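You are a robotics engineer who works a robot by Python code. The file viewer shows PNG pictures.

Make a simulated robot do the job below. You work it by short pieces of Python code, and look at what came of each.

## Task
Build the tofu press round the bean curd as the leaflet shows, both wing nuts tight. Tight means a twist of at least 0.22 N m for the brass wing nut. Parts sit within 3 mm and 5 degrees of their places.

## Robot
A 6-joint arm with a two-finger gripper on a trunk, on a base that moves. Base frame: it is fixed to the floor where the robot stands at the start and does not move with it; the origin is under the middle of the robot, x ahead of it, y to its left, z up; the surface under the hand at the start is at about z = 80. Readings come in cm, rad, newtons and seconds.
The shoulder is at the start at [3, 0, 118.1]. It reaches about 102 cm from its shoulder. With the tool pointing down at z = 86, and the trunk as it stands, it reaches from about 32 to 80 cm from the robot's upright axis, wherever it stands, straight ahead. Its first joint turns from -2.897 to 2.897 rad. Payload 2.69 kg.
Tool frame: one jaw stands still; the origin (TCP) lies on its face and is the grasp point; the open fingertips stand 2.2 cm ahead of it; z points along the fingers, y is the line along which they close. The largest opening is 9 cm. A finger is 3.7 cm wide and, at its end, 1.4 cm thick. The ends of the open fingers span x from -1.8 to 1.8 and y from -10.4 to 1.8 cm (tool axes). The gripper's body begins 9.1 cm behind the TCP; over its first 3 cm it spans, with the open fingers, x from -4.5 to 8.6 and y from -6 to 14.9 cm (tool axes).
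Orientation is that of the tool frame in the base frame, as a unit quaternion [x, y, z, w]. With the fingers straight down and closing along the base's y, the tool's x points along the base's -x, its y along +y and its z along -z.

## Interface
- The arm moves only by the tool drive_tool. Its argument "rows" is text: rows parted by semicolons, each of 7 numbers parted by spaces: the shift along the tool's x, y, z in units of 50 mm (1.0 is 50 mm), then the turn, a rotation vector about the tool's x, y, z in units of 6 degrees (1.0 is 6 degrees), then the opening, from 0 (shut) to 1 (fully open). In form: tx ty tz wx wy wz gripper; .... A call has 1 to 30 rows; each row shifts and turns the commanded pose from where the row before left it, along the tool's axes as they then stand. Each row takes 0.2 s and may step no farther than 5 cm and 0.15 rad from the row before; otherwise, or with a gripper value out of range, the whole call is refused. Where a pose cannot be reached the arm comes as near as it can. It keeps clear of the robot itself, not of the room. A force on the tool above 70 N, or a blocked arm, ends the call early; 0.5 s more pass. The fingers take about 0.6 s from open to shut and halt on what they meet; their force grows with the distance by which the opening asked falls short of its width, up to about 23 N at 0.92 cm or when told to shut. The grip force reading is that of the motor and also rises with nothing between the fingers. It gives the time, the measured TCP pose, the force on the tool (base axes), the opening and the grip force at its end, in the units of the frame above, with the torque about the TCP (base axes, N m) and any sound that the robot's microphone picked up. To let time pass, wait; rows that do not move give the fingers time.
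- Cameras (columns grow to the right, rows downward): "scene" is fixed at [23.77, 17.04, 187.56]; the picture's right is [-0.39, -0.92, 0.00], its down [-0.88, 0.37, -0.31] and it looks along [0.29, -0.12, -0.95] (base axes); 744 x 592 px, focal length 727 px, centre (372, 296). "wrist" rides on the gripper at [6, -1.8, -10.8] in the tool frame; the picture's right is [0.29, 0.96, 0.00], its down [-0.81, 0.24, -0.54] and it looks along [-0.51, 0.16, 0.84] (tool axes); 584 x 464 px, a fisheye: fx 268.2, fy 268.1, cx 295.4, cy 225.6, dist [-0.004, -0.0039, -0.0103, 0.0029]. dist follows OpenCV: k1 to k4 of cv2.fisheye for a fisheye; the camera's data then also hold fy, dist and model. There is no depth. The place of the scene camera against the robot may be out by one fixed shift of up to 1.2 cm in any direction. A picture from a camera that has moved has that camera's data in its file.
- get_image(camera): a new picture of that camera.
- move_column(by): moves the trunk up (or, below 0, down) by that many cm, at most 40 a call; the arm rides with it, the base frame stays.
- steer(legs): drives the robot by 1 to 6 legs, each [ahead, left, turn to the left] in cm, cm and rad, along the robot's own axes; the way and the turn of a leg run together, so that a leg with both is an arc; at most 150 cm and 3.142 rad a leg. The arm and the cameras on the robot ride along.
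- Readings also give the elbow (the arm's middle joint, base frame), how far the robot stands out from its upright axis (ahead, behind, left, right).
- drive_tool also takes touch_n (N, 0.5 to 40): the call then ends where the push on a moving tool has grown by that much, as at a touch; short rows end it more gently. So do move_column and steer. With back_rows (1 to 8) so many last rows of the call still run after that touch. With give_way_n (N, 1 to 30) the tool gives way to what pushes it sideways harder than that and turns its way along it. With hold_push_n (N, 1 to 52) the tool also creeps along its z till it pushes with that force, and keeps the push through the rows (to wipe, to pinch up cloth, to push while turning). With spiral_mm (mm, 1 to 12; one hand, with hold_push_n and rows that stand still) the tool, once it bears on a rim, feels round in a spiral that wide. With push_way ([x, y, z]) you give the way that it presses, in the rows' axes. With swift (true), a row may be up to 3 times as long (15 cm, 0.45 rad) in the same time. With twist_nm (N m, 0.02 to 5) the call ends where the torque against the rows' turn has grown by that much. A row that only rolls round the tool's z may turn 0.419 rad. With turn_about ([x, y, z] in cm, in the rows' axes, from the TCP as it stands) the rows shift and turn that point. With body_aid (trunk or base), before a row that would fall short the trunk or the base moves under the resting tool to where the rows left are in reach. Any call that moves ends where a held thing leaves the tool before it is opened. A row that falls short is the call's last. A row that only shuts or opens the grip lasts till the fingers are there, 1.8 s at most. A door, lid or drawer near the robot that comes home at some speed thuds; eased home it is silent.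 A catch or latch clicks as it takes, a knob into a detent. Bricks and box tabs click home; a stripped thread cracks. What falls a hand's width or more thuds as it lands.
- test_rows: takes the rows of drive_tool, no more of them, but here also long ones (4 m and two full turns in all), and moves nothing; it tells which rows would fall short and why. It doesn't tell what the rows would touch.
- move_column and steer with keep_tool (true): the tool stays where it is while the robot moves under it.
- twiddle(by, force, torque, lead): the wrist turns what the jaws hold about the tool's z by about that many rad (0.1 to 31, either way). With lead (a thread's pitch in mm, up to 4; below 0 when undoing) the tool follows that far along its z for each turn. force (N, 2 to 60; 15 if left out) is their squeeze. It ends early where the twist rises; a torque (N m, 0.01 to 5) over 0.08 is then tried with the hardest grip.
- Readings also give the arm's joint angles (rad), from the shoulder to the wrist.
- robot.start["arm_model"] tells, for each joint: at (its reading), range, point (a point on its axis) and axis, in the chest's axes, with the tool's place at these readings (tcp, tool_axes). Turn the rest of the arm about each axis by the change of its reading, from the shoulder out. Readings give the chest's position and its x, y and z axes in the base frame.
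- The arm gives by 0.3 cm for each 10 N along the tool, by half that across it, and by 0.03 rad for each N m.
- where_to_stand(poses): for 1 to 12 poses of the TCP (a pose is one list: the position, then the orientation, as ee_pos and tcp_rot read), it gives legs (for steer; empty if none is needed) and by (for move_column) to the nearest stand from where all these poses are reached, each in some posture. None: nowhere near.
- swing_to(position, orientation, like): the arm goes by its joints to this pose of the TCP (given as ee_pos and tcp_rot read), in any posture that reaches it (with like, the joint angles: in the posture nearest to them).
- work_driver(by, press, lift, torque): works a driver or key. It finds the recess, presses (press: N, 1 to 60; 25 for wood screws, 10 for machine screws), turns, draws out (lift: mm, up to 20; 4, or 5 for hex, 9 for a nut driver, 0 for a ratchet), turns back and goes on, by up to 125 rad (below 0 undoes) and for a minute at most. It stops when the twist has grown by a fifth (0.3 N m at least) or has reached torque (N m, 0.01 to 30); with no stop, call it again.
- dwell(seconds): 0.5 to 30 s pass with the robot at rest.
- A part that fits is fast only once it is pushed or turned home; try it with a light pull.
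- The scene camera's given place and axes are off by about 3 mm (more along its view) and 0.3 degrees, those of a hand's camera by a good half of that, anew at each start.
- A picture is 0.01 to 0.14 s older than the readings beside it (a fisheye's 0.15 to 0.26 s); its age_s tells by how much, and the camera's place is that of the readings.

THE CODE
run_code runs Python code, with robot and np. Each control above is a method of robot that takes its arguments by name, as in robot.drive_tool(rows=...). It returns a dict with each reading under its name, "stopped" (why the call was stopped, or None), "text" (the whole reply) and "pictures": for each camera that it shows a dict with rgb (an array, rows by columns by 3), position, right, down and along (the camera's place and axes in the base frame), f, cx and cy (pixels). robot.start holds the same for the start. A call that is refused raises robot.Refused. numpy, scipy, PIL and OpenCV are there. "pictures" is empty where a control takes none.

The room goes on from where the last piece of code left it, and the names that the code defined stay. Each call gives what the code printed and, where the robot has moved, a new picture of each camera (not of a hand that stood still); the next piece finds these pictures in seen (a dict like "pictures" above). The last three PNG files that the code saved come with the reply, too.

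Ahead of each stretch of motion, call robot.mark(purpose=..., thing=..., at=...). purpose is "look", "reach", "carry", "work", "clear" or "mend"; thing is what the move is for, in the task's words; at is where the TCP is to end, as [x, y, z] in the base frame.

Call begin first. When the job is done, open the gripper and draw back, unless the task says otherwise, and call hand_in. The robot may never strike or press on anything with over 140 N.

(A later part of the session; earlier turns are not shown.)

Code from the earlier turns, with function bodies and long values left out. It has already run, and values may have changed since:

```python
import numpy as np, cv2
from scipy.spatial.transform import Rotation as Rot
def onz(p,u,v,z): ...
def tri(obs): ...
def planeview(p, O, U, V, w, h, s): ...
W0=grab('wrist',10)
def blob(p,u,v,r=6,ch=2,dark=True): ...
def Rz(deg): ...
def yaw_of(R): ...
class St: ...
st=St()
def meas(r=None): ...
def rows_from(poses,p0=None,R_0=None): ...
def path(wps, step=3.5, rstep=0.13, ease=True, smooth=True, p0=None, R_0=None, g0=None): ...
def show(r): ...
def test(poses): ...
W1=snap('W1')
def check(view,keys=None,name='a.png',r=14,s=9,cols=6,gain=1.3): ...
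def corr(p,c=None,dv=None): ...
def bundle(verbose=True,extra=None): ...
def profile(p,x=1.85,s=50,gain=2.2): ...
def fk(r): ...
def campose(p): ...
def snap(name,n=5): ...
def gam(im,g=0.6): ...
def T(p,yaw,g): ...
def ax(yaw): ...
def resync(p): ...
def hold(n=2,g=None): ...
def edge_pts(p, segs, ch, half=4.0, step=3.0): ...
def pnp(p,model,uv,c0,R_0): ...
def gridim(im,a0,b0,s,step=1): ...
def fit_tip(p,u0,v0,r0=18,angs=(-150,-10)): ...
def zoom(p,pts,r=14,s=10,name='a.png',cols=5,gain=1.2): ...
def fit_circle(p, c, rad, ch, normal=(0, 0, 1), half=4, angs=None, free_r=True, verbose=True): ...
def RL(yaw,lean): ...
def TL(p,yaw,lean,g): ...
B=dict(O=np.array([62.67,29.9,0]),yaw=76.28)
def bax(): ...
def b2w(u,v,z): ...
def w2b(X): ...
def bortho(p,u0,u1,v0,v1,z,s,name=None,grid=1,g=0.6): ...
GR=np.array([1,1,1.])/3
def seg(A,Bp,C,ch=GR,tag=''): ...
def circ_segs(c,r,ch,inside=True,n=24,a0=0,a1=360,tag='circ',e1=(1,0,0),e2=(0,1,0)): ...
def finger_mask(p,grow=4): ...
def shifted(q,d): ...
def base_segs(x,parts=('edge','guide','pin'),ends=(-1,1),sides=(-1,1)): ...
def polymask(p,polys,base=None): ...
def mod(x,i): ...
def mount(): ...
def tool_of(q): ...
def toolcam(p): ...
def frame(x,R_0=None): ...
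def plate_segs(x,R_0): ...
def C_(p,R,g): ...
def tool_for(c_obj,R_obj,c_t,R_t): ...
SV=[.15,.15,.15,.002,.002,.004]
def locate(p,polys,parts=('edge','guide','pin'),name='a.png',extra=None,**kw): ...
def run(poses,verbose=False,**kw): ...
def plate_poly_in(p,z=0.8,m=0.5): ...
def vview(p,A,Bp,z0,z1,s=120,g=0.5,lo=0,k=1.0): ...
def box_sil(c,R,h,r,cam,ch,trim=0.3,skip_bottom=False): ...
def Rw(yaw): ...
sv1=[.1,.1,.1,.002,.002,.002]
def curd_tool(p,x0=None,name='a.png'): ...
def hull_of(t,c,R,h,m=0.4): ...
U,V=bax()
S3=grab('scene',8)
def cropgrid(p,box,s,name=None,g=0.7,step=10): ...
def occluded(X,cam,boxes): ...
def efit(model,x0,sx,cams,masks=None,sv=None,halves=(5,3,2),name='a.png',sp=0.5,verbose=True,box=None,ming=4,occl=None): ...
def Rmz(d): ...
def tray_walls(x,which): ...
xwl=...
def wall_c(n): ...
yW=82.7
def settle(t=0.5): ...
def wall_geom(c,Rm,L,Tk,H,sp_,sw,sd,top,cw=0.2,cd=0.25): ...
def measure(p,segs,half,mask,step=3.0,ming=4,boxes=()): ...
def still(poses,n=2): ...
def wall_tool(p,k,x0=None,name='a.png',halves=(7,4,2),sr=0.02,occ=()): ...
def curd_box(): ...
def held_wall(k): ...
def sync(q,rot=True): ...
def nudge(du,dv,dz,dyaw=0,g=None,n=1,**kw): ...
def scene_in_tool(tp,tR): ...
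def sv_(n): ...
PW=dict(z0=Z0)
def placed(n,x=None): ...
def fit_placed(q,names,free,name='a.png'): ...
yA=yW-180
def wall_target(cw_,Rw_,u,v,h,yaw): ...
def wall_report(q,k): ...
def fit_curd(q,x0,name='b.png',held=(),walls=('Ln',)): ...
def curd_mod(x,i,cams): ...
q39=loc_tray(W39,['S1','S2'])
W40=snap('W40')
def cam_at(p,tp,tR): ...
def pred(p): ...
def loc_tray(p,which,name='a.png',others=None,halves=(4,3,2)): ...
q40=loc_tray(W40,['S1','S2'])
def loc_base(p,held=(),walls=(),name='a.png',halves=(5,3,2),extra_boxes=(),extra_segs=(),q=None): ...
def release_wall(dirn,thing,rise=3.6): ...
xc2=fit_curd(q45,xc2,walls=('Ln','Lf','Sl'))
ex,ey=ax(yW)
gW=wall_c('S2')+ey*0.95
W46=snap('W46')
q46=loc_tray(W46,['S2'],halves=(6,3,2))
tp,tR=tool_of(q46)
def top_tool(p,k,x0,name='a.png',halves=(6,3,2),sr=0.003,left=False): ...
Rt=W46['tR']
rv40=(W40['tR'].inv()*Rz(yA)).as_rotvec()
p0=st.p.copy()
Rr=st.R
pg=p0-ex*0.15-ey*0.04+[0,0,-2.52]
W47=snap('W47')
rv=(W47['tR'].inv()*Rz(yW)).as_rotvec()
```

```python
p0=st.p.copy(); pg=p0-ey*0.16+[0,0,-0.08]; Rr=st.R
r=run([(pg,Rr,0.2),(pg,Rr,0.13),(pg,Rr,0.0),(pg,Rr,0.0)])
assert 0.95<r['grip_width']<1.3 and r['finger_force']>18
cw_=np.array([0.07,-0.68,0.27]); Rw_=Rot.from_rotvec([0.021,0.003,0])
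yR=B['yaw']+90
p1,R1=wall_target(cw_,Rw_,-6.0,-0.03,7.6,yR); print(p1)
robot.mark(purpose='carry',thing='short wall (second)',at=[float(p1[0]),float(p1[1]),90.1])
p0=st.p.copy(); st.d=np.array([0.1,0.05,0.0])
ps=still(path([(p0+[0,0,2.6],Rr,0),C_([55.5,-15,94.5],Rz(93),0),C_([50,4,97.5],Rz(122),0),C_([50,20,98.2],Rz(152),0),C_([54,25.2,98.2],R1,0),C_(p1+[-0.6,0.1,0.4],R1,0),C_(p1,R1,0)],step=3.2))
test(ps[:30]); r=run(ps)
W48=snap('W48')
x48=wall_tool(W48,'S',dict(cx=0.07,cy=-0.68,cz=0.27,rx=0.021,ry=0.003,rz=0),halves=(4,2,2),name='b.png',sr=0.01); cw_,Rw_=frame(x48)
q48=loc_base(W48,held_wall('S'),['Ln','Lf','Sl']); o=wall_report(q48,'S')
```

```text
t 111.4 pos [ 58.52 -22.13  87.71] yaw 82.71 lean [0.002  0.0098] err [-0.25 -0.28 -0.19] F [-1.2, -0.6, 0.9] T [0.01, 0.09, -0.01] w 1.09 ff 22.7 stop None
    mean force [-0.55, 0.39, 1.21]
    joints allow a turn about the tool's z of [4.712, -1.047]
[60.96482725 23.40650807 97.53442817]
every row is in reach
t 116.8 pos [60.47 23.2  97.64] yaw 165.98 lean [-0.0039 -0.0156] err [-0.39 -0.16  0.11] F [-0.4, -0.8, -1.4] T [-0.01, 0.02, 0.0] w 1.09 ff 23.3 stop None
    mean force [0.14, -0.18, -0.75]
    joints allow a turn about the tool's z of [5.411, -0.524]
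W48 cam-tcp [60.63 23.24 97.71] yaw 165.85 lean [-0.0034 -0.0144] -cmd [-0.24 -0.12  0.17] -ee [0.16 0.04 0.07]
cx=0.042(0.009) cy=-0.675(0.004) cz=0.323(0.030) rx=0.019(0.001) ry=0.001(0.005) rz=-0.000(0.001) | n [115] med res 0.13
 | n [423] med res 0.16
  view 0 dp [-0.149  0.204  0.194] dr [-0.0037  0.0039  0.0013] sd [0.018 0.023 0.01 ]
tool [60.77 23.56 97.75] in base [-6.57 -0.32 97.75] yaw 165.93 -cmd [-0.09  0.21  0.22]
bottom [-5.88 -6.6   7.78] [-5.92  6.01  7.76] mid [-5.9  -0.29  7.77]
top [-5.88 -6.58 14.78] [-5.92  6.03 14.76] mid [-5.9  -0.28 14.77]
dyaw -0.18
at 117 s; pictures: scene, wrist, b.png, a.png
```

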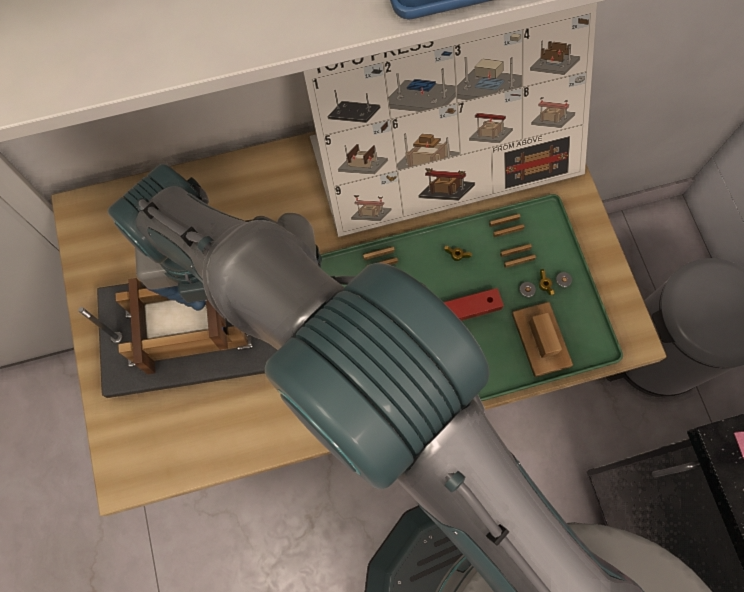

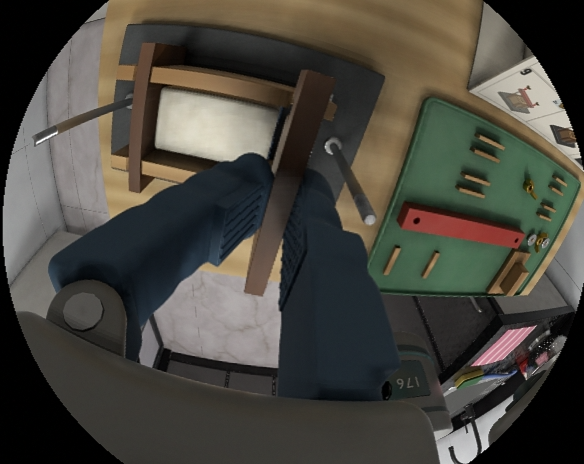

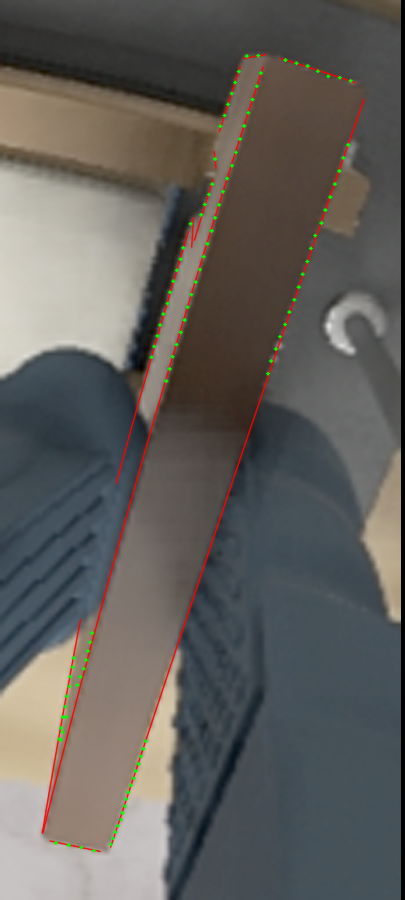

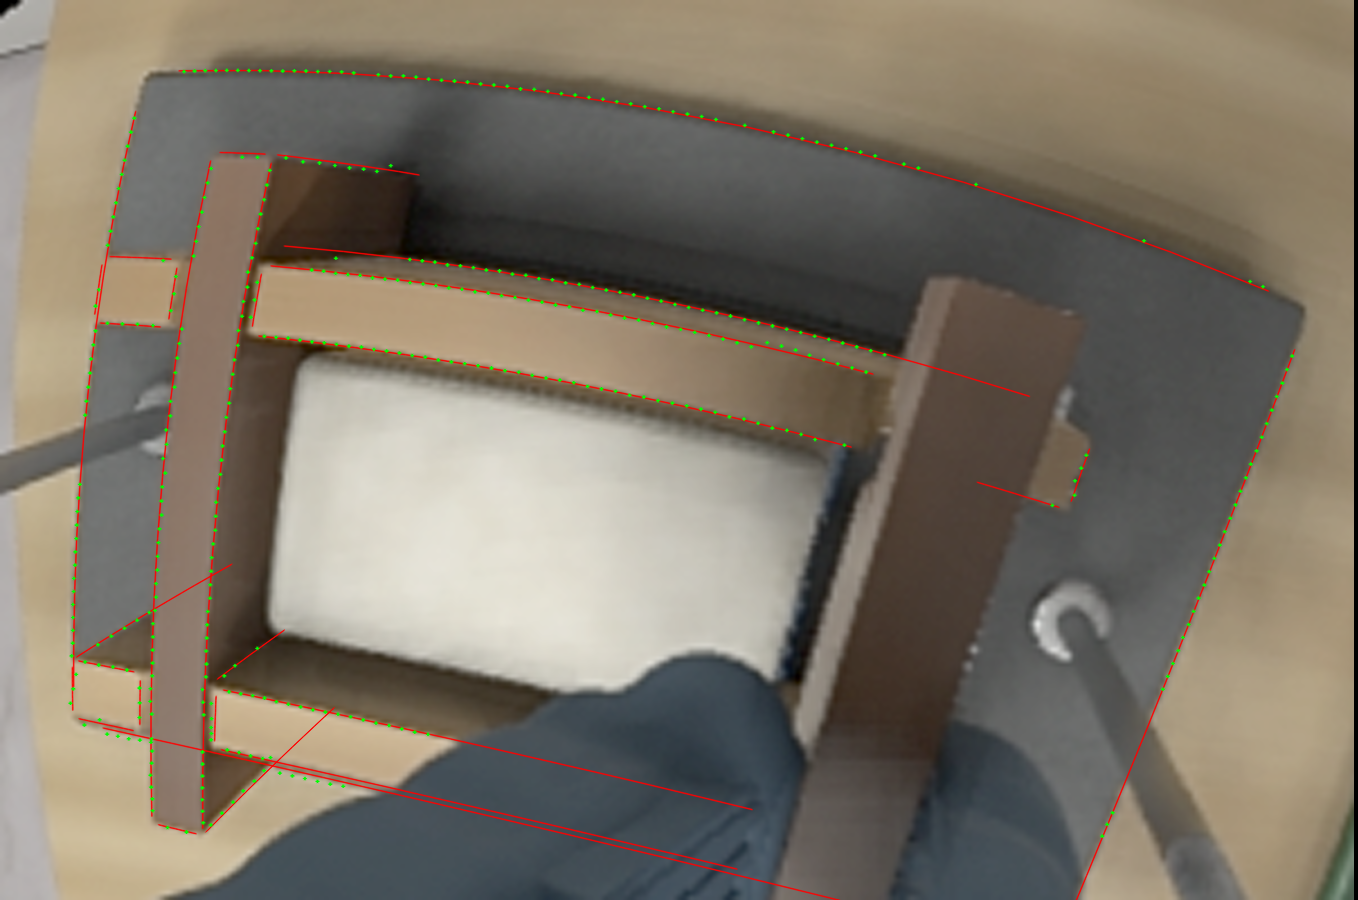

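```python
sync(q48,rot=False)
p0=st.p.copy(); Rn=Rot.from_euler('z',0.08,degrees=True)*st.R; dp=-0.08*U+0.27*V
r=run(still([(p0+dp+[0,0,-z],Rn,0) for z in(0.1,0.5,1.0,1.5,2.0,2.5)]),touch_n=4)
W49=snap('W49')
q49=loc_base(W49,held_wall('S'),['Ln','Lf','Sl'],name=None); o=wall_report(q49,'S')
```

```text
t 118.6 pos [60.81 23.1  95.21] yaw 165.98 lean [-0.0039 -0.0156] err [-0.3  -0.11  0.18] F [-0.8, -0.1, -0.7] T [0.0, -0.02, -0.02] w 1.09 ff 23.1 stop None
    mean force [0.31, 0.24, -0.96]
    joints allow a turn about the tool's z of [5.411, -0.524]
W49 cam-tcp [60.97 23.05 95.2 ] yaw 165.86 lean [-0.0041 -0.0126] -cmd [-0.14 -0.16  0.17] -ee [ 0.16 -0.05 -0.01]
 | n [441] med res 0.25
  view 0 dp [-0.228 -0.21  -0.048] dr [-0.0049 -0.0084 -0.0016] sd [0.016 0.02  0.01 ]
tool [60.88 23.17 95.16] in base [-6.93 -0.12 95.16] yaw 165.76 -cmd [-0.23 -0.05  0.12]
bottom [-6.2  -6.31  5.11] [-6.27  6.29  5.23] mid [-6.23 -0.01  5.17]
top [-6.22 -6.38 12.11] [-6.29  6.23 12.23] mid [-6.26 -0.08 12.17]
dyaw -0.34
at 119 s; pictures: scene, wrist
```

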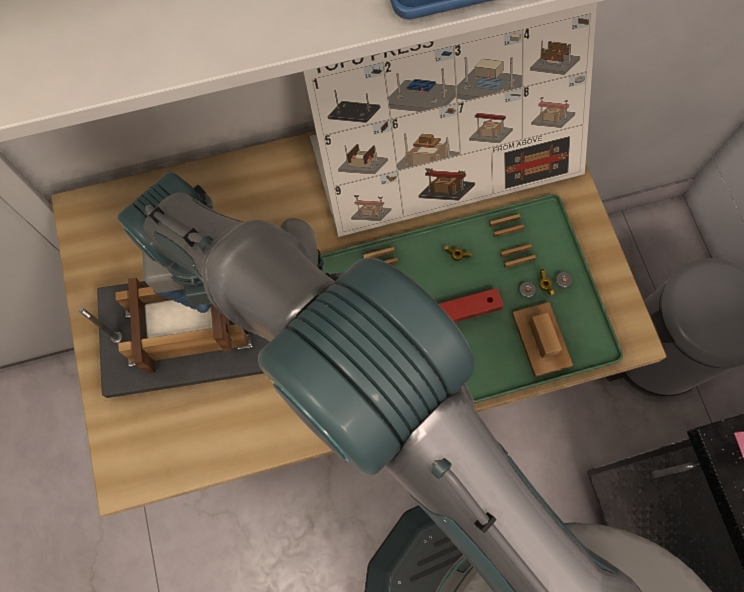

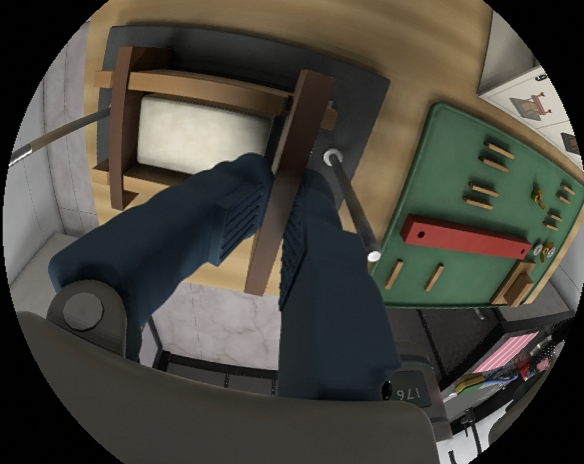

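```python
r=nudge(0.2,0.0,-1.35,0.15,n=3,touch_n=4)
W50=snap('W50')
q50=loc_base(W50,held_wall('S'),['Ln','Lf','Sl']); o=wall_report(q50,'S')
```

```text
t 119.8 pos [60.92 23.31 94.  ] yaw 166.10 lean [-0.0019 -0.0159] err [-0.24 -0.1   0.32] F [0.3, 0.2, -0.6] T [-0.03, 0.03, 0.03] w 1.09 ff 22.6 stop None
    mean force [0.42, 0.07, -0.55]
    joints allow a turn about the tool's z of [5.411, -0.524]
joints [-0.386, 0.85, 0.0, 1.513, -0.017, 0.782, -2.498]
W50 cam-tcp [61.14 23.51 94.  ] yaw 165.97 lean [-0.0011 -0.014 ] -cmd [-0.02  0.1   0.32] -ee [0.22 0.2  0.  ]
 | n [449] med res 0.15
  view 0 dp [ 0.196 -0.237 -0.075] dr [-0.0025  0.0051 -0.0018] sd [0.012 0.017 0.008]
tool [61.21 23.36 93.86] in base [-6.66  0.15 93.86] yaw 165.88 -cmd [ 0.05 -0.05  0.18]
bottom [-5.95 -6.12  3.88] [-6.01  6.49  3.87] mid [-5.98  0.18  3.88]
top [-5.97 -6.11 10.88] [-6.02  6.49 10.87] mid [-5.99  0.19 10.88]
dyaw -0.23
at 120 s; pictures: scene, wrist, a.png
```

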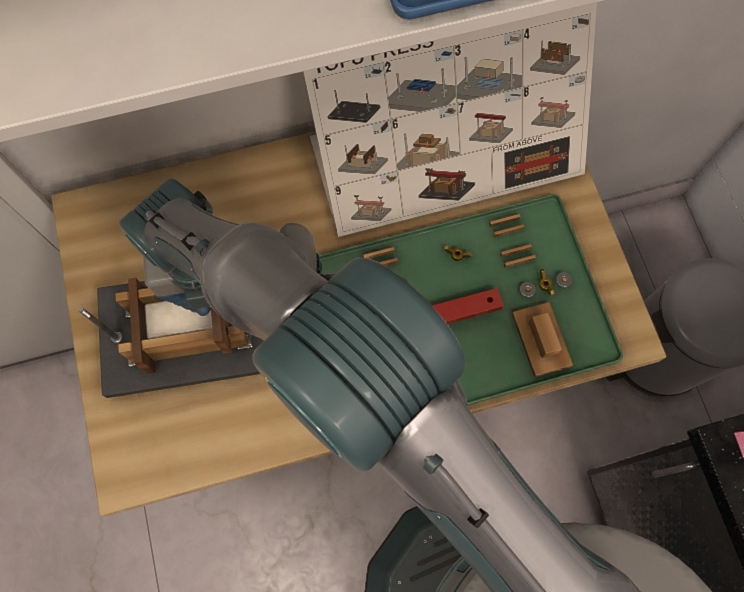

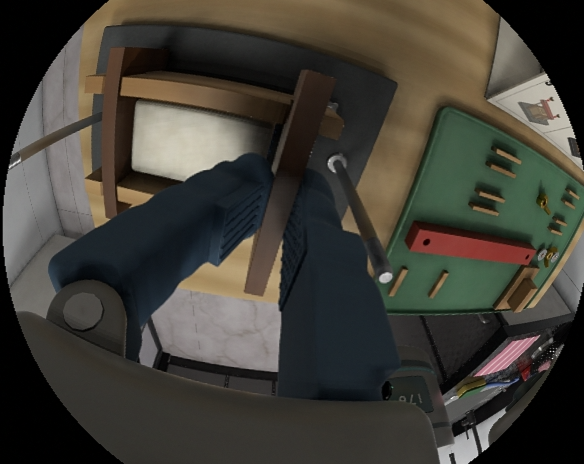

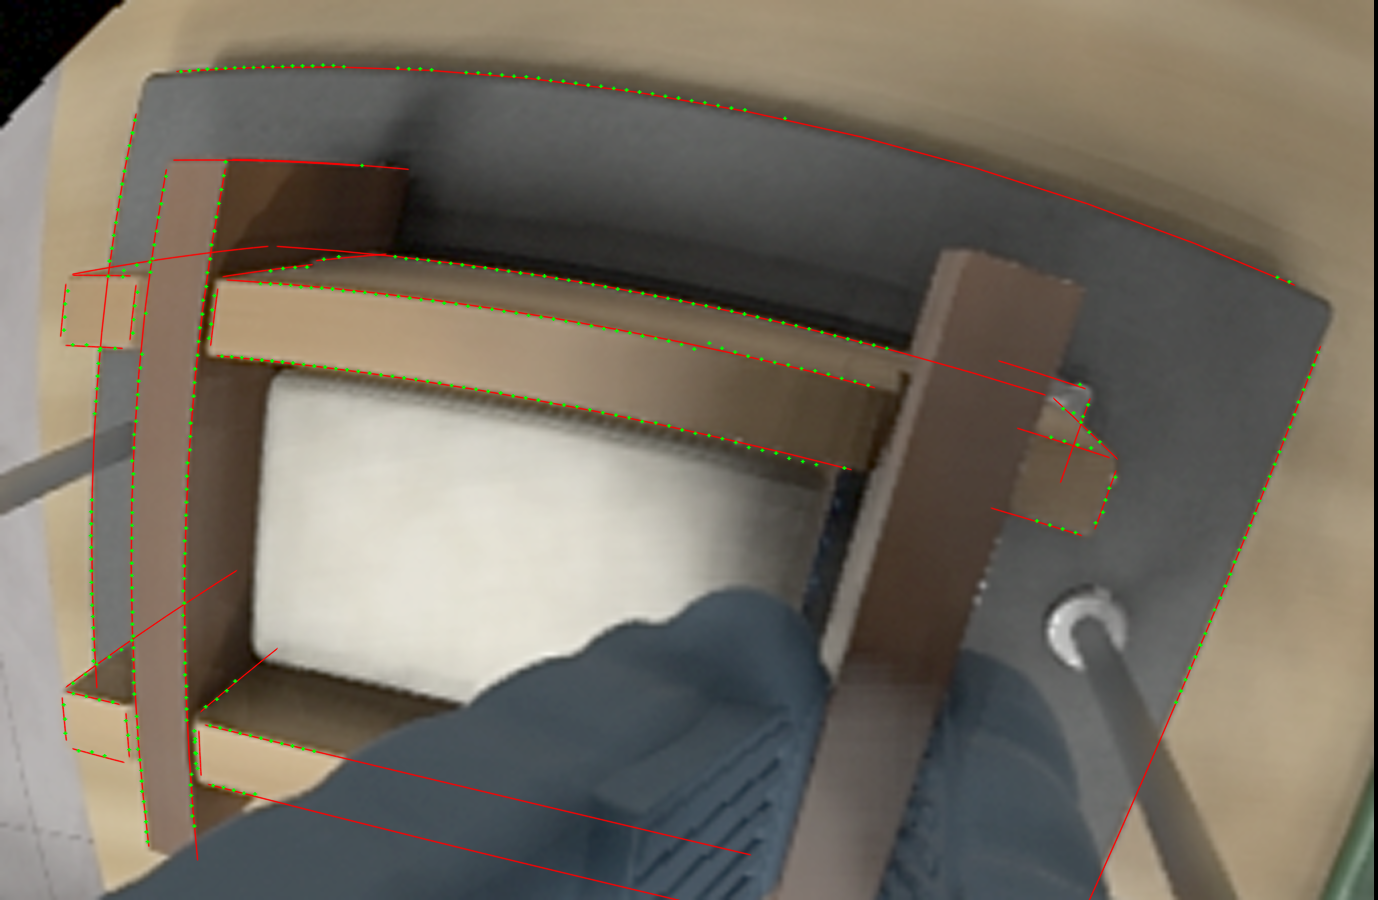

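```python
p0=st.p.copy(); dp=-0.16*V
r=run(still([(p0+dp+[0,0,-z],st.R,0) for z in(0.1,0.3,0.6,0.9,1.3,1.7,2.1,2.5,2.9,3.3,3.72)]),touch_n=5)
W51=snap('W51')
q51=loc_base(W51,held_wall('S'),['Ln','Lf','Sl']); o=wall_report(q51,'S')
top_tool(W51,'S',x48,name=None,halves=(3,2))
```

```text
t 122.6 pos [61.05 23.25 90.16] yaw 165.98 lean [-0.0074 -0.0112] err [ 0.05 -0.2   0.2 ] F [-1.8, 0.9, -1.2] T [0.03, 0.1, 0.03] w 1.09 ff 22.6 stop None
    mean force [-1.61, 1.21, -0.13]
    joints allow a turn about the tool's z of [5.411, -0.524]
W51 cam-tcp [61.02 23.37 90.13] yaw 165.91 lean [-0.0061 -0.0126] -cmd [ 0.02 -0.08  0.17] -ee [-0.03  0.12 -0.03]
 | n [532] med res 0.19
  view 0 dp [ 0.123 -0.279 -0.113] dr [-0.0013  0.0005  0.0016] sd [0.008 0.014 0.005]
tool [61.03 23.35 90.07] in base [-6.710e+00 -2.000e-02  9.007e+01] yaw 166.00 -cmd [ 0.03 -0.1   0.11]
bottom [-6.   -6.3   0.11] [-6.03  6.31  0.08] mid [-6.02  0.    0.09]
top [-6.03 -6.29  7.11] [-6.06  6.32  7.08] mid [-6.04  0.02  7.09]
dyaw -0.11
cx=0.040(0.009) cy=-0.673(0.006) cz=0.320(0.028) rx=0.019(0.000) ry=0.001(0.003) rz=0.001(0.001) | n [46] med res 0.15
at 123 s; pictures: scene, wrist, a.png
```

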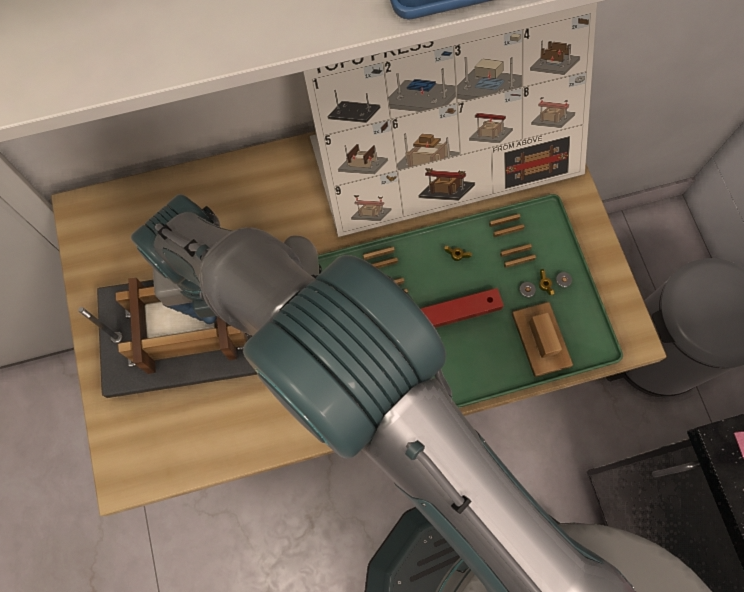

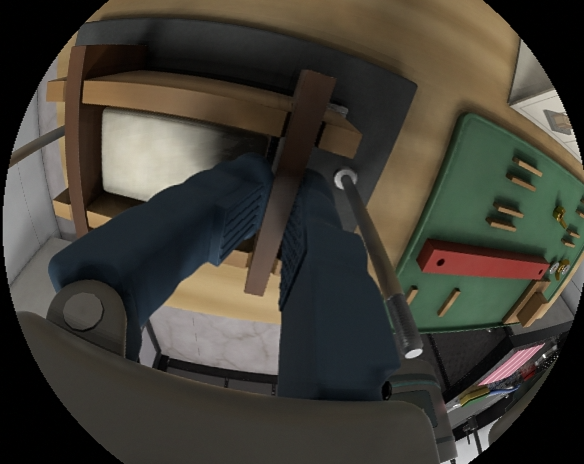

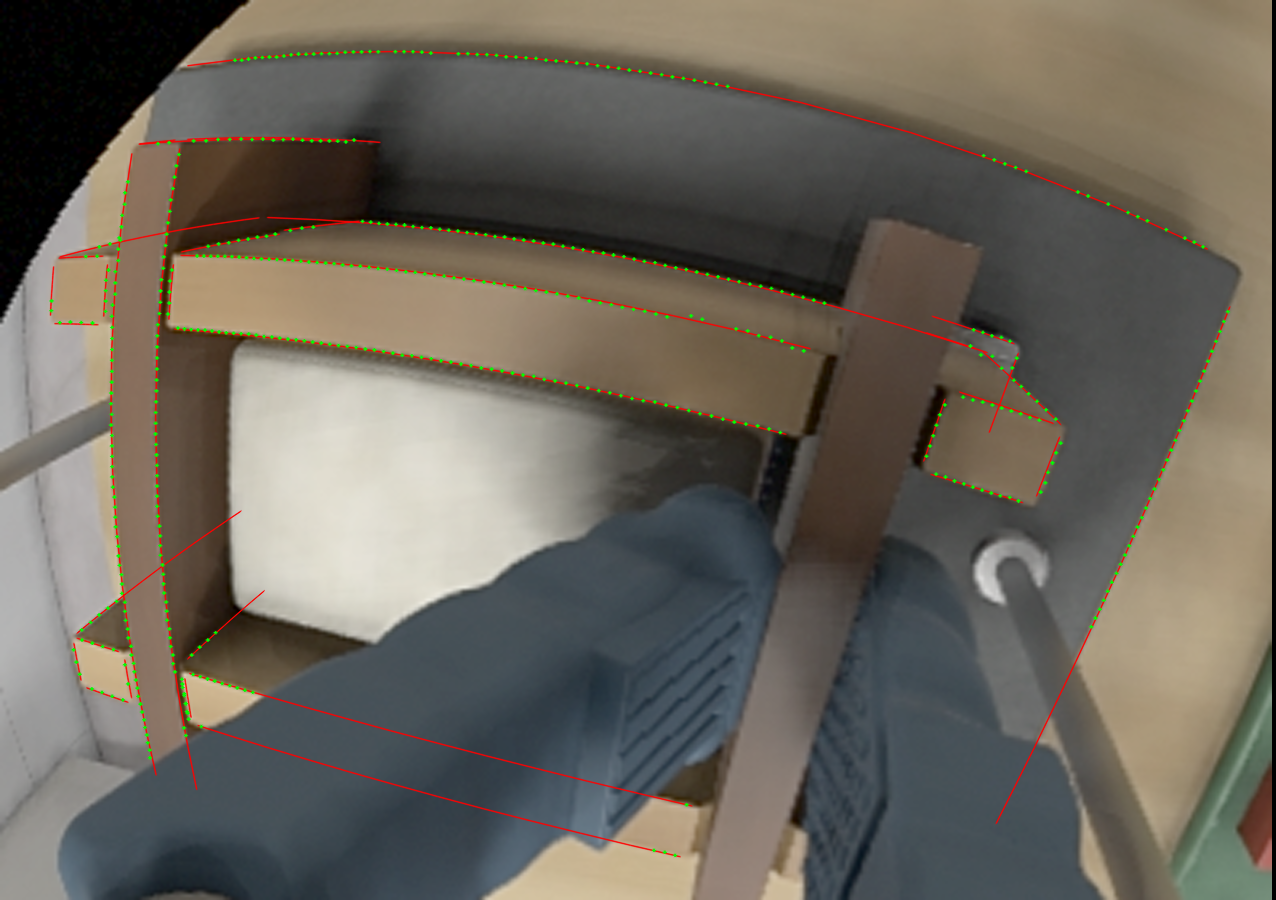

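```python
st.d=np.array([0.0,-0.1,0.1]); st.p=st.p
r=release_wall(-U,'short wall (second)')
W52=snap('W52')
PW.update(Sru=-6.02,Srv=0.0,Sra=0,Srh=0,Srt=0)
ALLP=['Ln','Lf','Sl','Sr']
q52=loc_base(W52,[],ALLP,name=None)
x=fit_placed(q52,ALLP,ALLP)
xc2=fit_curd(q52,xc2,walls=ALLP,name=None)
def box_edges(c,Rm,h,tr=0.2):
    S=[]; c=np.asarray(c,float)
    for k in range(3):
        i,j=[a for a in range(3) if a!=k]
        for si in(-1,1):
            for sj in(-1,1):
                A=np.zeros(3); A[i]=si*h[i]; A[j]=sj*h[j]; Bp=A.copy(); A[k]=-h[k]+tr; Bp[k]=h[k]-tr
                S.append(seg(c+Rm@A,c+Rm@Bp,c,GR,'any'))
    return S
def lid_geom(c,Rm,x):
    b1=(c+Rm@[0,0,x['t']/2],Rm,[x['L'],x['W'],x['t']/2]); b2=(c+Rm@[0,0,x['t']+x['h']/2],Rm,[x['l'],x['w'],x['h']/2])
    return box_edges(*b1)+box_edges(*b2),[b1,b2]
def lid_tray(x): return lid_geom(np.array([x['cx'],x['cy'],x['z0']]),Rmz(x['yaw']),x)
Sc=corr(S3)
print(tri([(Sc,530.5,316),(corr(W1),241.5,36)]),tri([(Sc,513,311.5),(corr(W1),232.5,59)]))
cropgrid(S3,(500,290,590,390),9,'b.png'); cropgrid(W1,(205,0,330,70),10,'c.png')
```

```text
t 124.6 pos [60.57 22.83 93.7 ] yaw 166.56 lean [ 0.0001 -0.0161] err [-0.36 -0.33  0.14] F [0.1, 0.0, 0.5] T [-0.01, -0.05, -0.02] w 2.46 ff 0.1 stop None
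    mean force [0.17, 0.18, 0.36]
    joints allow a turn about the tool's z of [5.411, -0.524]
W52 cam-tcp [60.69 23.23 93.68] yaw 166.42 lean [-0.0006 -0.0177] -cmd [-0.24  0.07  0.12] -ee [ 0.12  0.4  -0.02]
 | n [579] med res 0.21
  view 0 dp [-0.087  0.013 -0.014] dr [-0.0017 -0.001   0.0012] sd [0.011 0.011 0.007]
tool [60.85 23.04 93.64] in base [-7.05 -0.12 93.64] yaw 166.49 -cmd [-0.08 -0.11  0.08]
Lnu=-0.023(0.014) Lnv=-3.827(0.035) Lna=0.149(0.091) Lnh=-0.065(0.028) Lnt=-0.248(0.320) Lfu=-0.008(0.008) Lfv=3.799(0.007) Lfa=0.210(0.040) Lfh=-0.040(0.019) Lft=-0.214(0.060) Slu=6.017(0.099) Slv=-0.090(0.011) Sla=0.156(0.081) Slh=-0.103(0.090) Slt=0.478(0.444) Sru=-6.049(0.056) Srv=0.031(0.013) Sra=0.178(0.089) Srh=0.001(0.032) Srt=0.217(0.463) | n [432] med res 0.13
cx=62.655(0.021) cy=29.879(0.008) yaw=75.881(0.298) | n [51] med res 0.16
curd [ 0.01 -0.01  0.  ] dyaw -0.24
(array([ 43.35299578, -17.41888933,  85.58534106]), [array([1.1, 0.2]), array([-0.3,  1.5])]) (array([ 45.67985781, -16.18563596,  82.60209452]), [array([ 0.2, -0.1]), array([0.2, 0.3])])
at 125 s; pictures: scene, wrist, a.png, b.png, c.png
```

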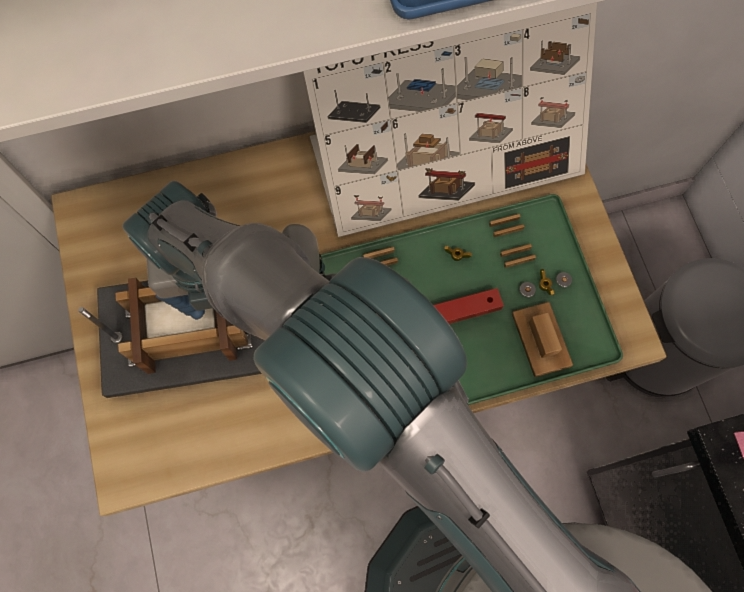

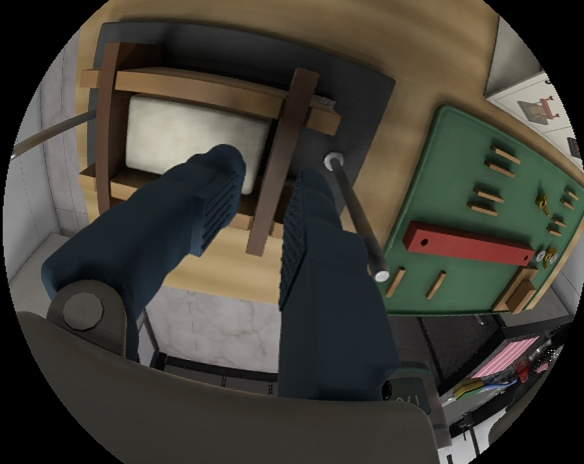

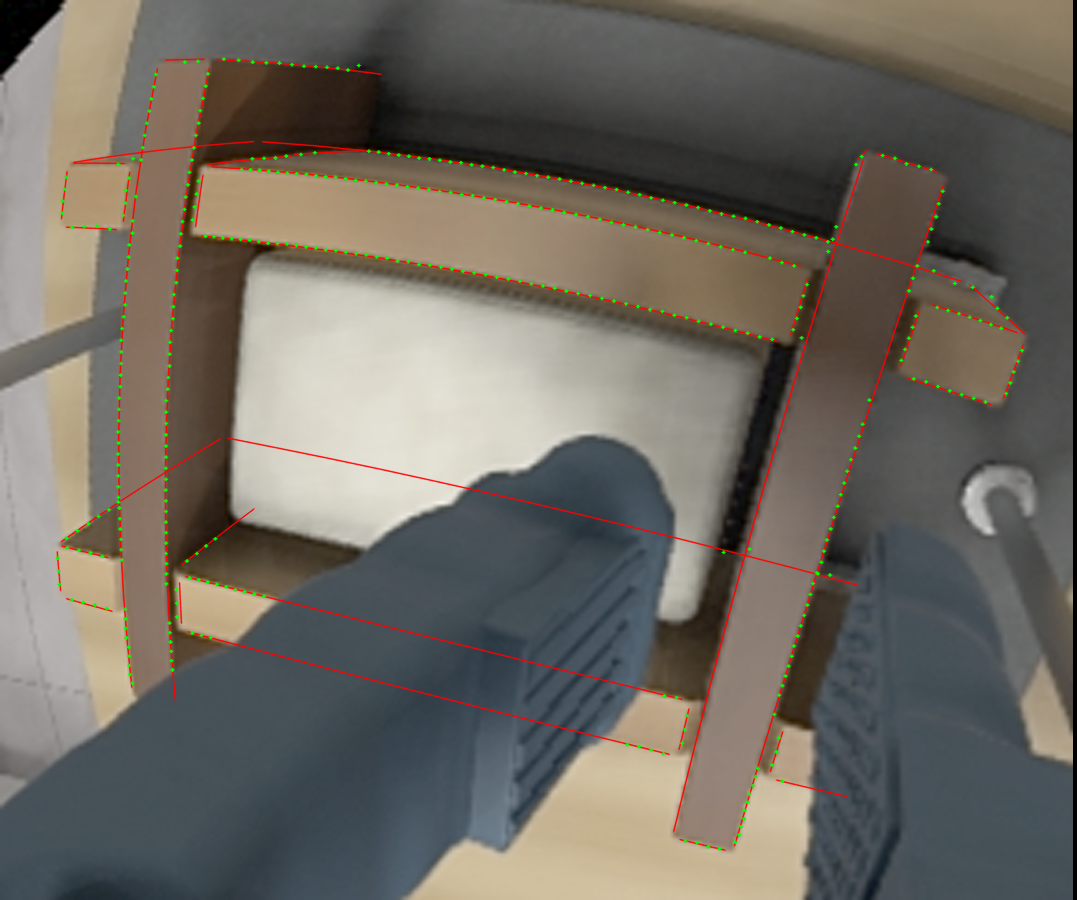

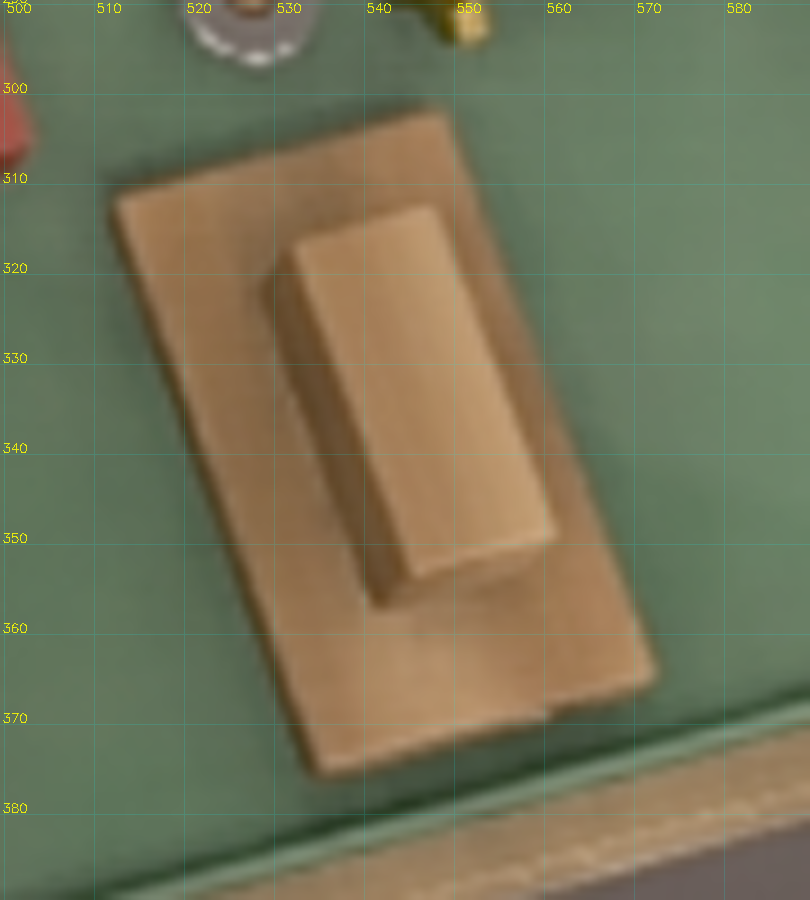

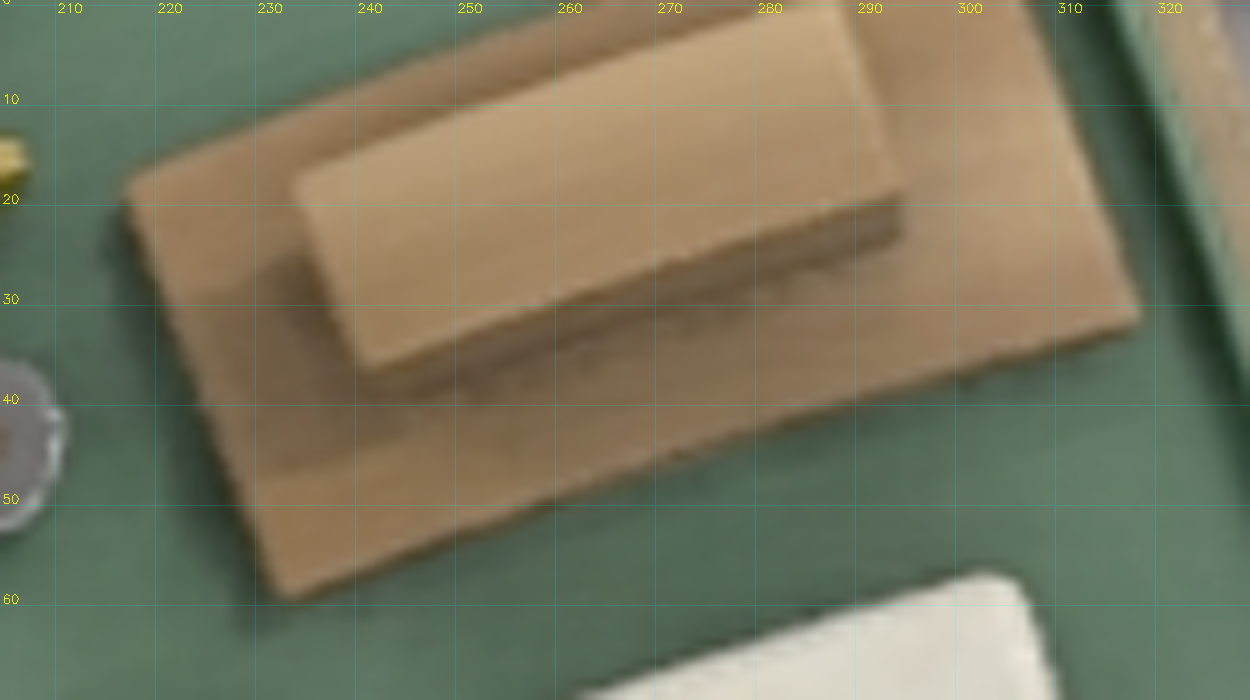

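```python
PW.update(Lnu=-0.02,Lnv=-3.83,Lna=0.15,Lfu=0.0,Lfv=3.79,Lfa=0.2,Slu=6.0,Slv=-0.08,Sla=0.2,Sru=-6.03,Srv=0.03,Sra=0.15)
a=onz(Sc,512.3,311.5,82.3); b=onz(Sc,573,365,82.3); print(a,b,(a+b)/2)
xl=dict(cx=(a+b)[0]/2,cy=(a+b)[1]/2,z0=81.4,yaw=-5.5,L=5.05,W=2.9,t=1.0,h=3.0,l=2.9,w=1.2)
cams=[Sc,corr(W1),corr(W0),q39,q40]
xl,cs_=efit(lambda x,i:lid_tray(x)[0],xl,dict(cx=.3,cy=.3,z0=.4,yaw=2,L=.2,W=.2,t=.3,h=.5,l=.2,w=.2),cams,sv=[None,sv1,sv1,sv1,sv1],halves=(5,3,2,1.5),ming=6,occl=lambda x,i:lid_tray(x)[1])
```

```text
[ 45.77892032 -16.14002393  82.3       ] [ 34.80479202 -20.72441893  82.3       ] [ 40.29185617 -18.43222143  82.3       ]
cx=40.445(0.018) cy=-18.715(0.028) z0=81.203(0.096) yaw=-7.064(0.096) L=5.156(0.016) W=2.937(0.012) t=0.210(0.033) h=2.983(0.021) l=2.935(0.010) w=1.232(0.005) | n [85, 96, 65, 126, 155] med res 0.13
  view 1 dp [ 0.041 -0.089 -0.164] dr [-0.0007 -0.0002  0.0004] sd [0.055 0.053 0.071]
  view 2 dp [0.02  0.039 0.032] dr [ 0.0004 -0.0003 -0.0002] sd [0.067 0.068 0.086]
  view 3 dp [0.063 0.034 0.094] dr [-0.001   0.0008  0.0002] sd [0.055 0.042 0.065]
  view 4 dp [0.091 0.003 0.115] dr [ 0.0002  0.0007 -0.0003] sd [0.051 0.039 0.063]
at 125 s; pictures: a.png
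```

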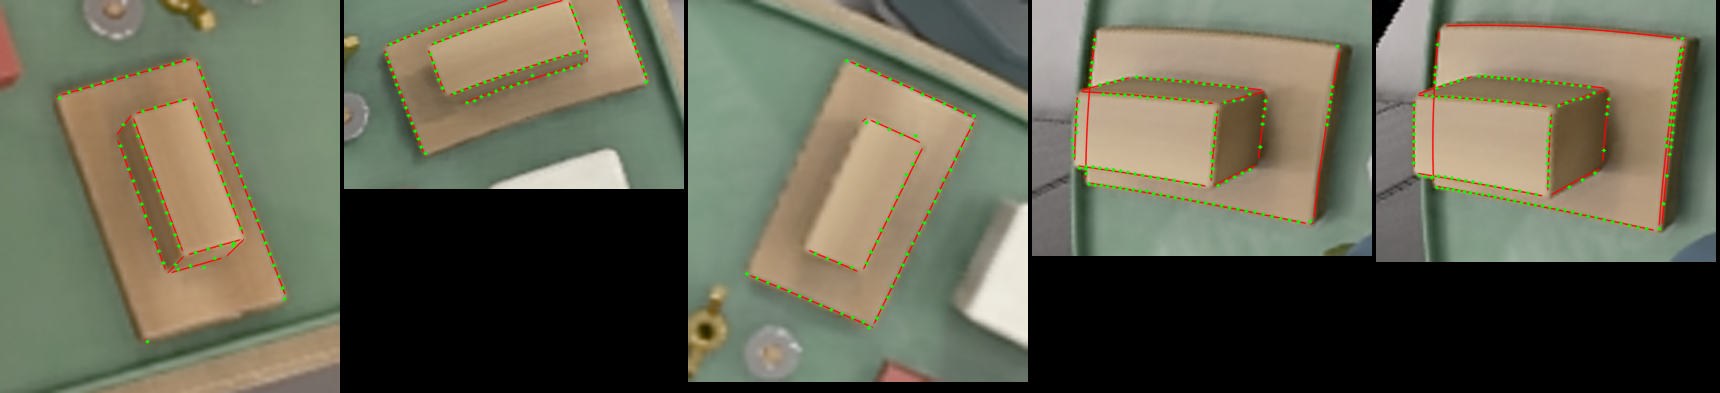

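```python
xl.update(z0=80.25,t=1.17)
xl,cs_=efit(lambda x,i:lid_tray(x)[0],xl,dict(cx=.3,cy=.3,z0=.05,yaw=2,L=.2,W=.2,t=.2,h=.3,l=.2,w=.2),cams,sv=[None,sv1,sv1,sv1,sv1],halves=(2,1.5),ming=6,occl=lambda x,i:lid_tray(x)[1],name=None)
yD=xl['yaw']; ex,ey=ax(yD); HL=xl['t']+xl['h']; cL=np.array([xl['cx'],xl['cy'],xl['z0']+HL]); gL=cL+ey*(xl['w']+0.35)
st.d=np.array([0.05,0.1,-0.2]); st.dR=Rot.identity()
robot.mark(purpose='reach',thing='lid',at=[float(gL[0]),float(gL[1]),float(cL[2]-0.3)])
ps=still(path([C_([53,23.5,94.5],Rz(142),0.36),C_([47,6,94],Rz(75),0.42),C_([41.5,-13,90.5],Rz(12),0.42),C_([gL[0],gL[1],87.6],Rz(yD),0.42)],step=3.8,rstep=0.145))
test(ps); r=run(ps)
W53=snap('W53')
def loc_gen(p,segs,boxes=(),held=(),name='a.png',halves=(6,3,2),ming=6,q=None):
    t=toolcam(p); m=polymask(p,[hull_of(t,c,R,h,0.15) for c,R,h in held])
    _,cs=efit(lambda x,i:segs,{},{},[q or pred(p)],[m],sv=[SV],halves=halves,ming=ming,occl=lambda x,i:boxes,name=name)
    tp,tR=tool_of(cs[0]); print('tool',tp.round(2),'yaw %.2f'%yaw_of(tR),'-cmd',(tp-st.p).round(2)); return cs[0]
q53=loc_gen(W53,*lid_tray(xl)); tp,tR=tool_of(q53); print('handle top in tool',tR.inv().apply(cL-tp))
```

```text
cx=40.442(0.017) cy=-18.683(0.018) z0=80.207(0.045) yaw=-7.109(0.092) L=5.163(0.012) W=2.938(0.008) t=1.261(0.029) h=3.000(0.017) l=2.938(0.009) w=1.229(0.005) | n [103, 96, 63, 168, 181] med res 0.19
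  view 1 dp [ 0.039 -0.066 -0.11 ] dr [-0.0005 -0.0002  0.0004] sd [0.055 0.053 0.069]
  view 2 dp [0.018 0.056 0.072] dr [ 0.0007 -0.0003 -0.0003] sd [0.067 0.067 0.086]
  view 3 dp [0.013 0.06  0.137] dr [-0.0008  0.0007  0.    ] sd [0.043 0.039 0.056]
  view 4 dp [-0.041  0.018  0.086] dr [ 0.0001  0.001  -0.0007] sd [0.04  0.036 0.053]
every row is in reach
t 130.1 pos [ 40.17 -17.37  87.32] yaw -6.99 lean [0.0066 0.0096] err [-0.42 -0.15 -0.48] F [-0.3, -0.8, 0.6] T [-0.01, 0.02, -0.03] w 3.75 ff 0.1 stop None
    mean force [0.15, -0.02, 0.01]
    joints allow a turn about the tool's z of [3.316, -2.618]
W53 cam-tcp [ 40.48 -17.3   87.3 ] yaw -6.99 lean [0.004 0.01 ] -cmd [-0.11 -0.08 -0.5 ] -ee [ 0.31  0.07 -0.02]
 | n [169] med res 0.29
  view 0 dp [-0.131 -0.222 -0.412] dr [-0.     -0.0009  0.0048] sd [0.022 0.026 0.024]
tool [ 40.51 -17.31  87.19] yaw -6.71 -cmd [-0.08 -0.09 -0.61]
handle top in tool [-0.08265856 -1.40140573  2.71114139]
at 130 s; pictures: scene, wrist, a.png
```

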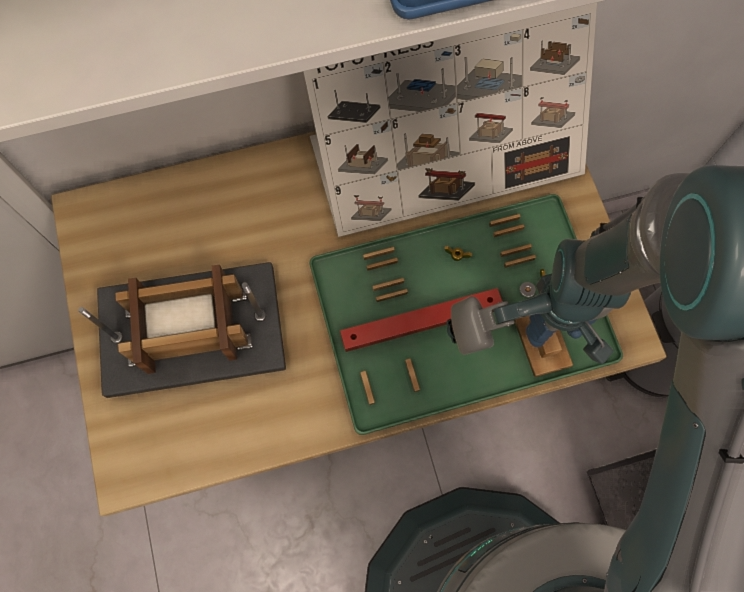

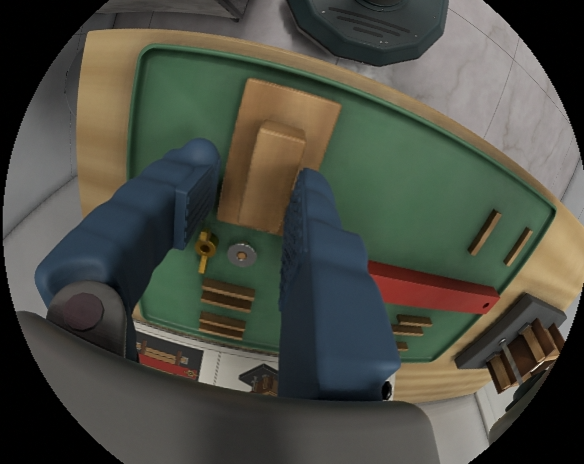

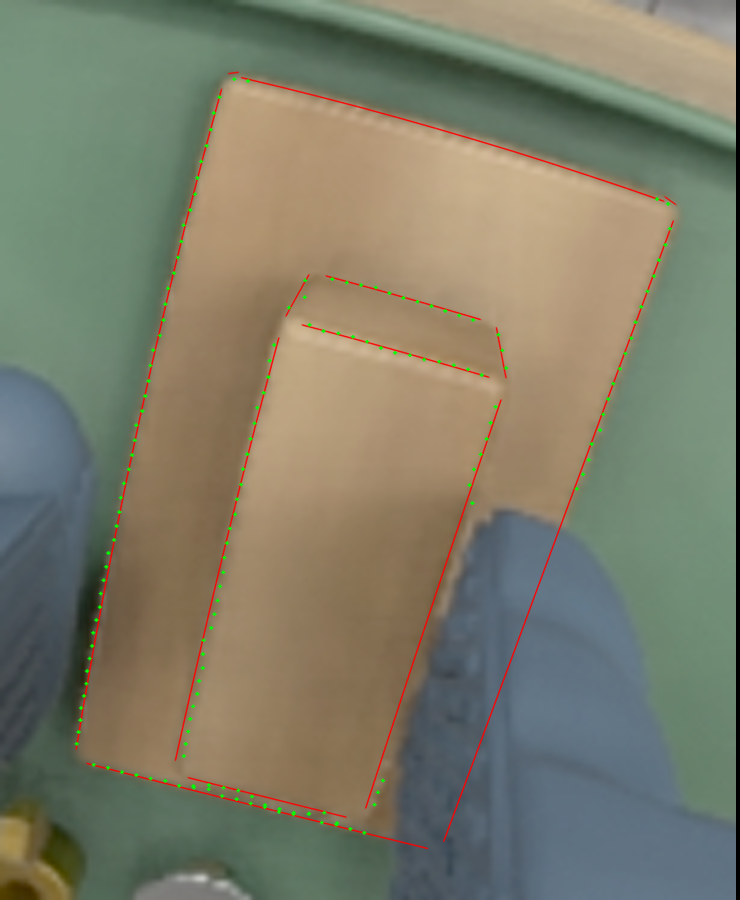

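```python
p0=st.p.copy(); Rr=Rot.from_euler('z',-0.15,degrees=True)*st.R
r=run(path([(p0+ey*0.12+[0,0,-0.5],Rr,0.42),(p0+ey*0.1+[0,0,-3.0],Rr,0.40)],step=1.2),touch_n=6)
assert not r['stopped']
r=run(hold(1,0.3)+hold(2,0.15))
assert 2.1<r['grip_width']<2.7
cd_=np.array([-0.08,-1.32,-0.3]); Rd_=Rot.identity()
ZC=88.15
def lid_target(u,v,h): return tool_for(cd_+Rd_.apply([0,0,HL]),Rd_,b2w(u,v,ZC+h),Rz(B['yaw']))
p1,R1=lid_target(0,0,2.3); print(p1)
robot.mark(purpose='carry',thing='lid',at=[float(p1[0]),float(p1[1]),float(p1[2]-2.3)])
p0=st.p.copy(); st.d=np.array([-0.05,0.1,-0.1])
r=run(still(path([(p0+[0,0,3],Rr,0.15),C_([43,-8,91.5],Rz(14),0.15),C_([47.5,18,95],Rz(62),0.15),C_([54,31,95.2],R1,0.15),C_(p1+[-0.8,0.2,0.5],R1,0.15),C_(p1,R1,0.15)],step=3.4)))
W54=snap('W54')
def lid_tool(p,x0,name='b.png',halves=(5,3,2)):
    t=toolcam(p)
    def g(x):
        c,R=frame(x); Rm=R.as_matrix()@np.diag([1,-1,-1.]); return lid_geom(c-Rm@[0,0,HL],Rm,xl)
    x,_=efit(lambda x,i:g(x)[0],x0,dict(cx=.3,cy=.1,cz=.3,rx=.01,ry=.015,rz=.01),[t],halves=halves,ming=6,name=name,occl=lambda x,i:g(x)[1]); return x
x54=lid_tool(W54,dict(cx=-0.08,cy=-1.32,cz=-0.3,rx=0,ry=0,rz=0)); cd_,Rd_=frame(x54)
def held_lid(): return [(cd_+Rd_.apply([0,0,HL-0.6]),Rd_,[xl['L'],xl['W'],0.6]),(cd_+Rd_.apply([0,0,1.5]),Rd_,[xl['l'],xl['w'],1.5])]
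def lid_report(q):
    tp,tR=tool_of(q); print('lid bottom',(w2b(tp+tR.apply(cd_+Rd_.apply([0,0,HL])))-[0,0,ZC]).round(2),'dyaw %.2f'%(yaw_of(tR*Rd_)-B['yaw']),'lean',(tR*Rd_).apply([0,0,1])[:2].round(3))
q54=loc_base(W54,held_lid(),ALLP); lid_report(q54)
```

```text
t 132.0 pos [ 40.46 -17.19  84.53] yaw -7.34 lean [0.0066 0.0096] err [-0.14 -0.07 -0.27] F [0.3, -0.3, 0.1] T [0.01, -0.02, 0.03] w 3.7 ff 0.1 stop None
    joints allow a turn about the tool's z of [3.316, -2.618]
t 133.2 pos [ 40.45 -17.32  84.4 ] yaw -7.34 lean [0.0048 0.0117] err [-0.15 -0.2  -0.4 ] F [-0.6, -0.5, 0.6] T [0.04, -0.04, -0.02] w 2.53 ff 22.9 stop None
    mean force [-0.02, -0.34, 0.39]
    joints allow a turn about the tool's z of [3.316, -2.618]
[61.36161858 30.10099639 94.41102762]
t 138.4 pos [61.13 29.98 94.64] yaw 76.19 lean [0.0026 0.0097] err [-0.28 -0.02  0.13] F [0.4, 0.9, -1.3] T [0.0, 0.0, 0.01] w 2.53 ff 22.5 stop None
    mean force [0.09, -0.01, -1.05]
    joints allow a turn about the tool's z of [3.84, -2.094]
W54 cam-tcp [61.4  30.02 94.65] yaw 76.24 lean [0.005  0.0086] -cmd [-0.01  0.02  0.14] -ee [0.27 0.04 0.01]
cx=-0.065(0.008) cy=-1.438(0.007) cz=-0.088(0.016) rx=0.011(0.004) ry=0.002(0.003) rz=-0.006(0.003) | n [93] med res 0.20
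 | n [367] med res 0.19
  view 0 dp [-0.215  0.276  0.187] dr [-0.0023 -0.0056  0.0015] sd [0.014 0.015 0.01 ]
tool [61.2  30.35 94.58] in base [ 0.12 -1.54 94.58] yaw 76.32 -cmd [-0.21  0.35  0.07]
lid bottom [ 0.22 -0.02  2.27] dyaw 0.53 lean [0.021 0.002]
at 138 s; pictures: scene, wrist, b.png, a.png
```

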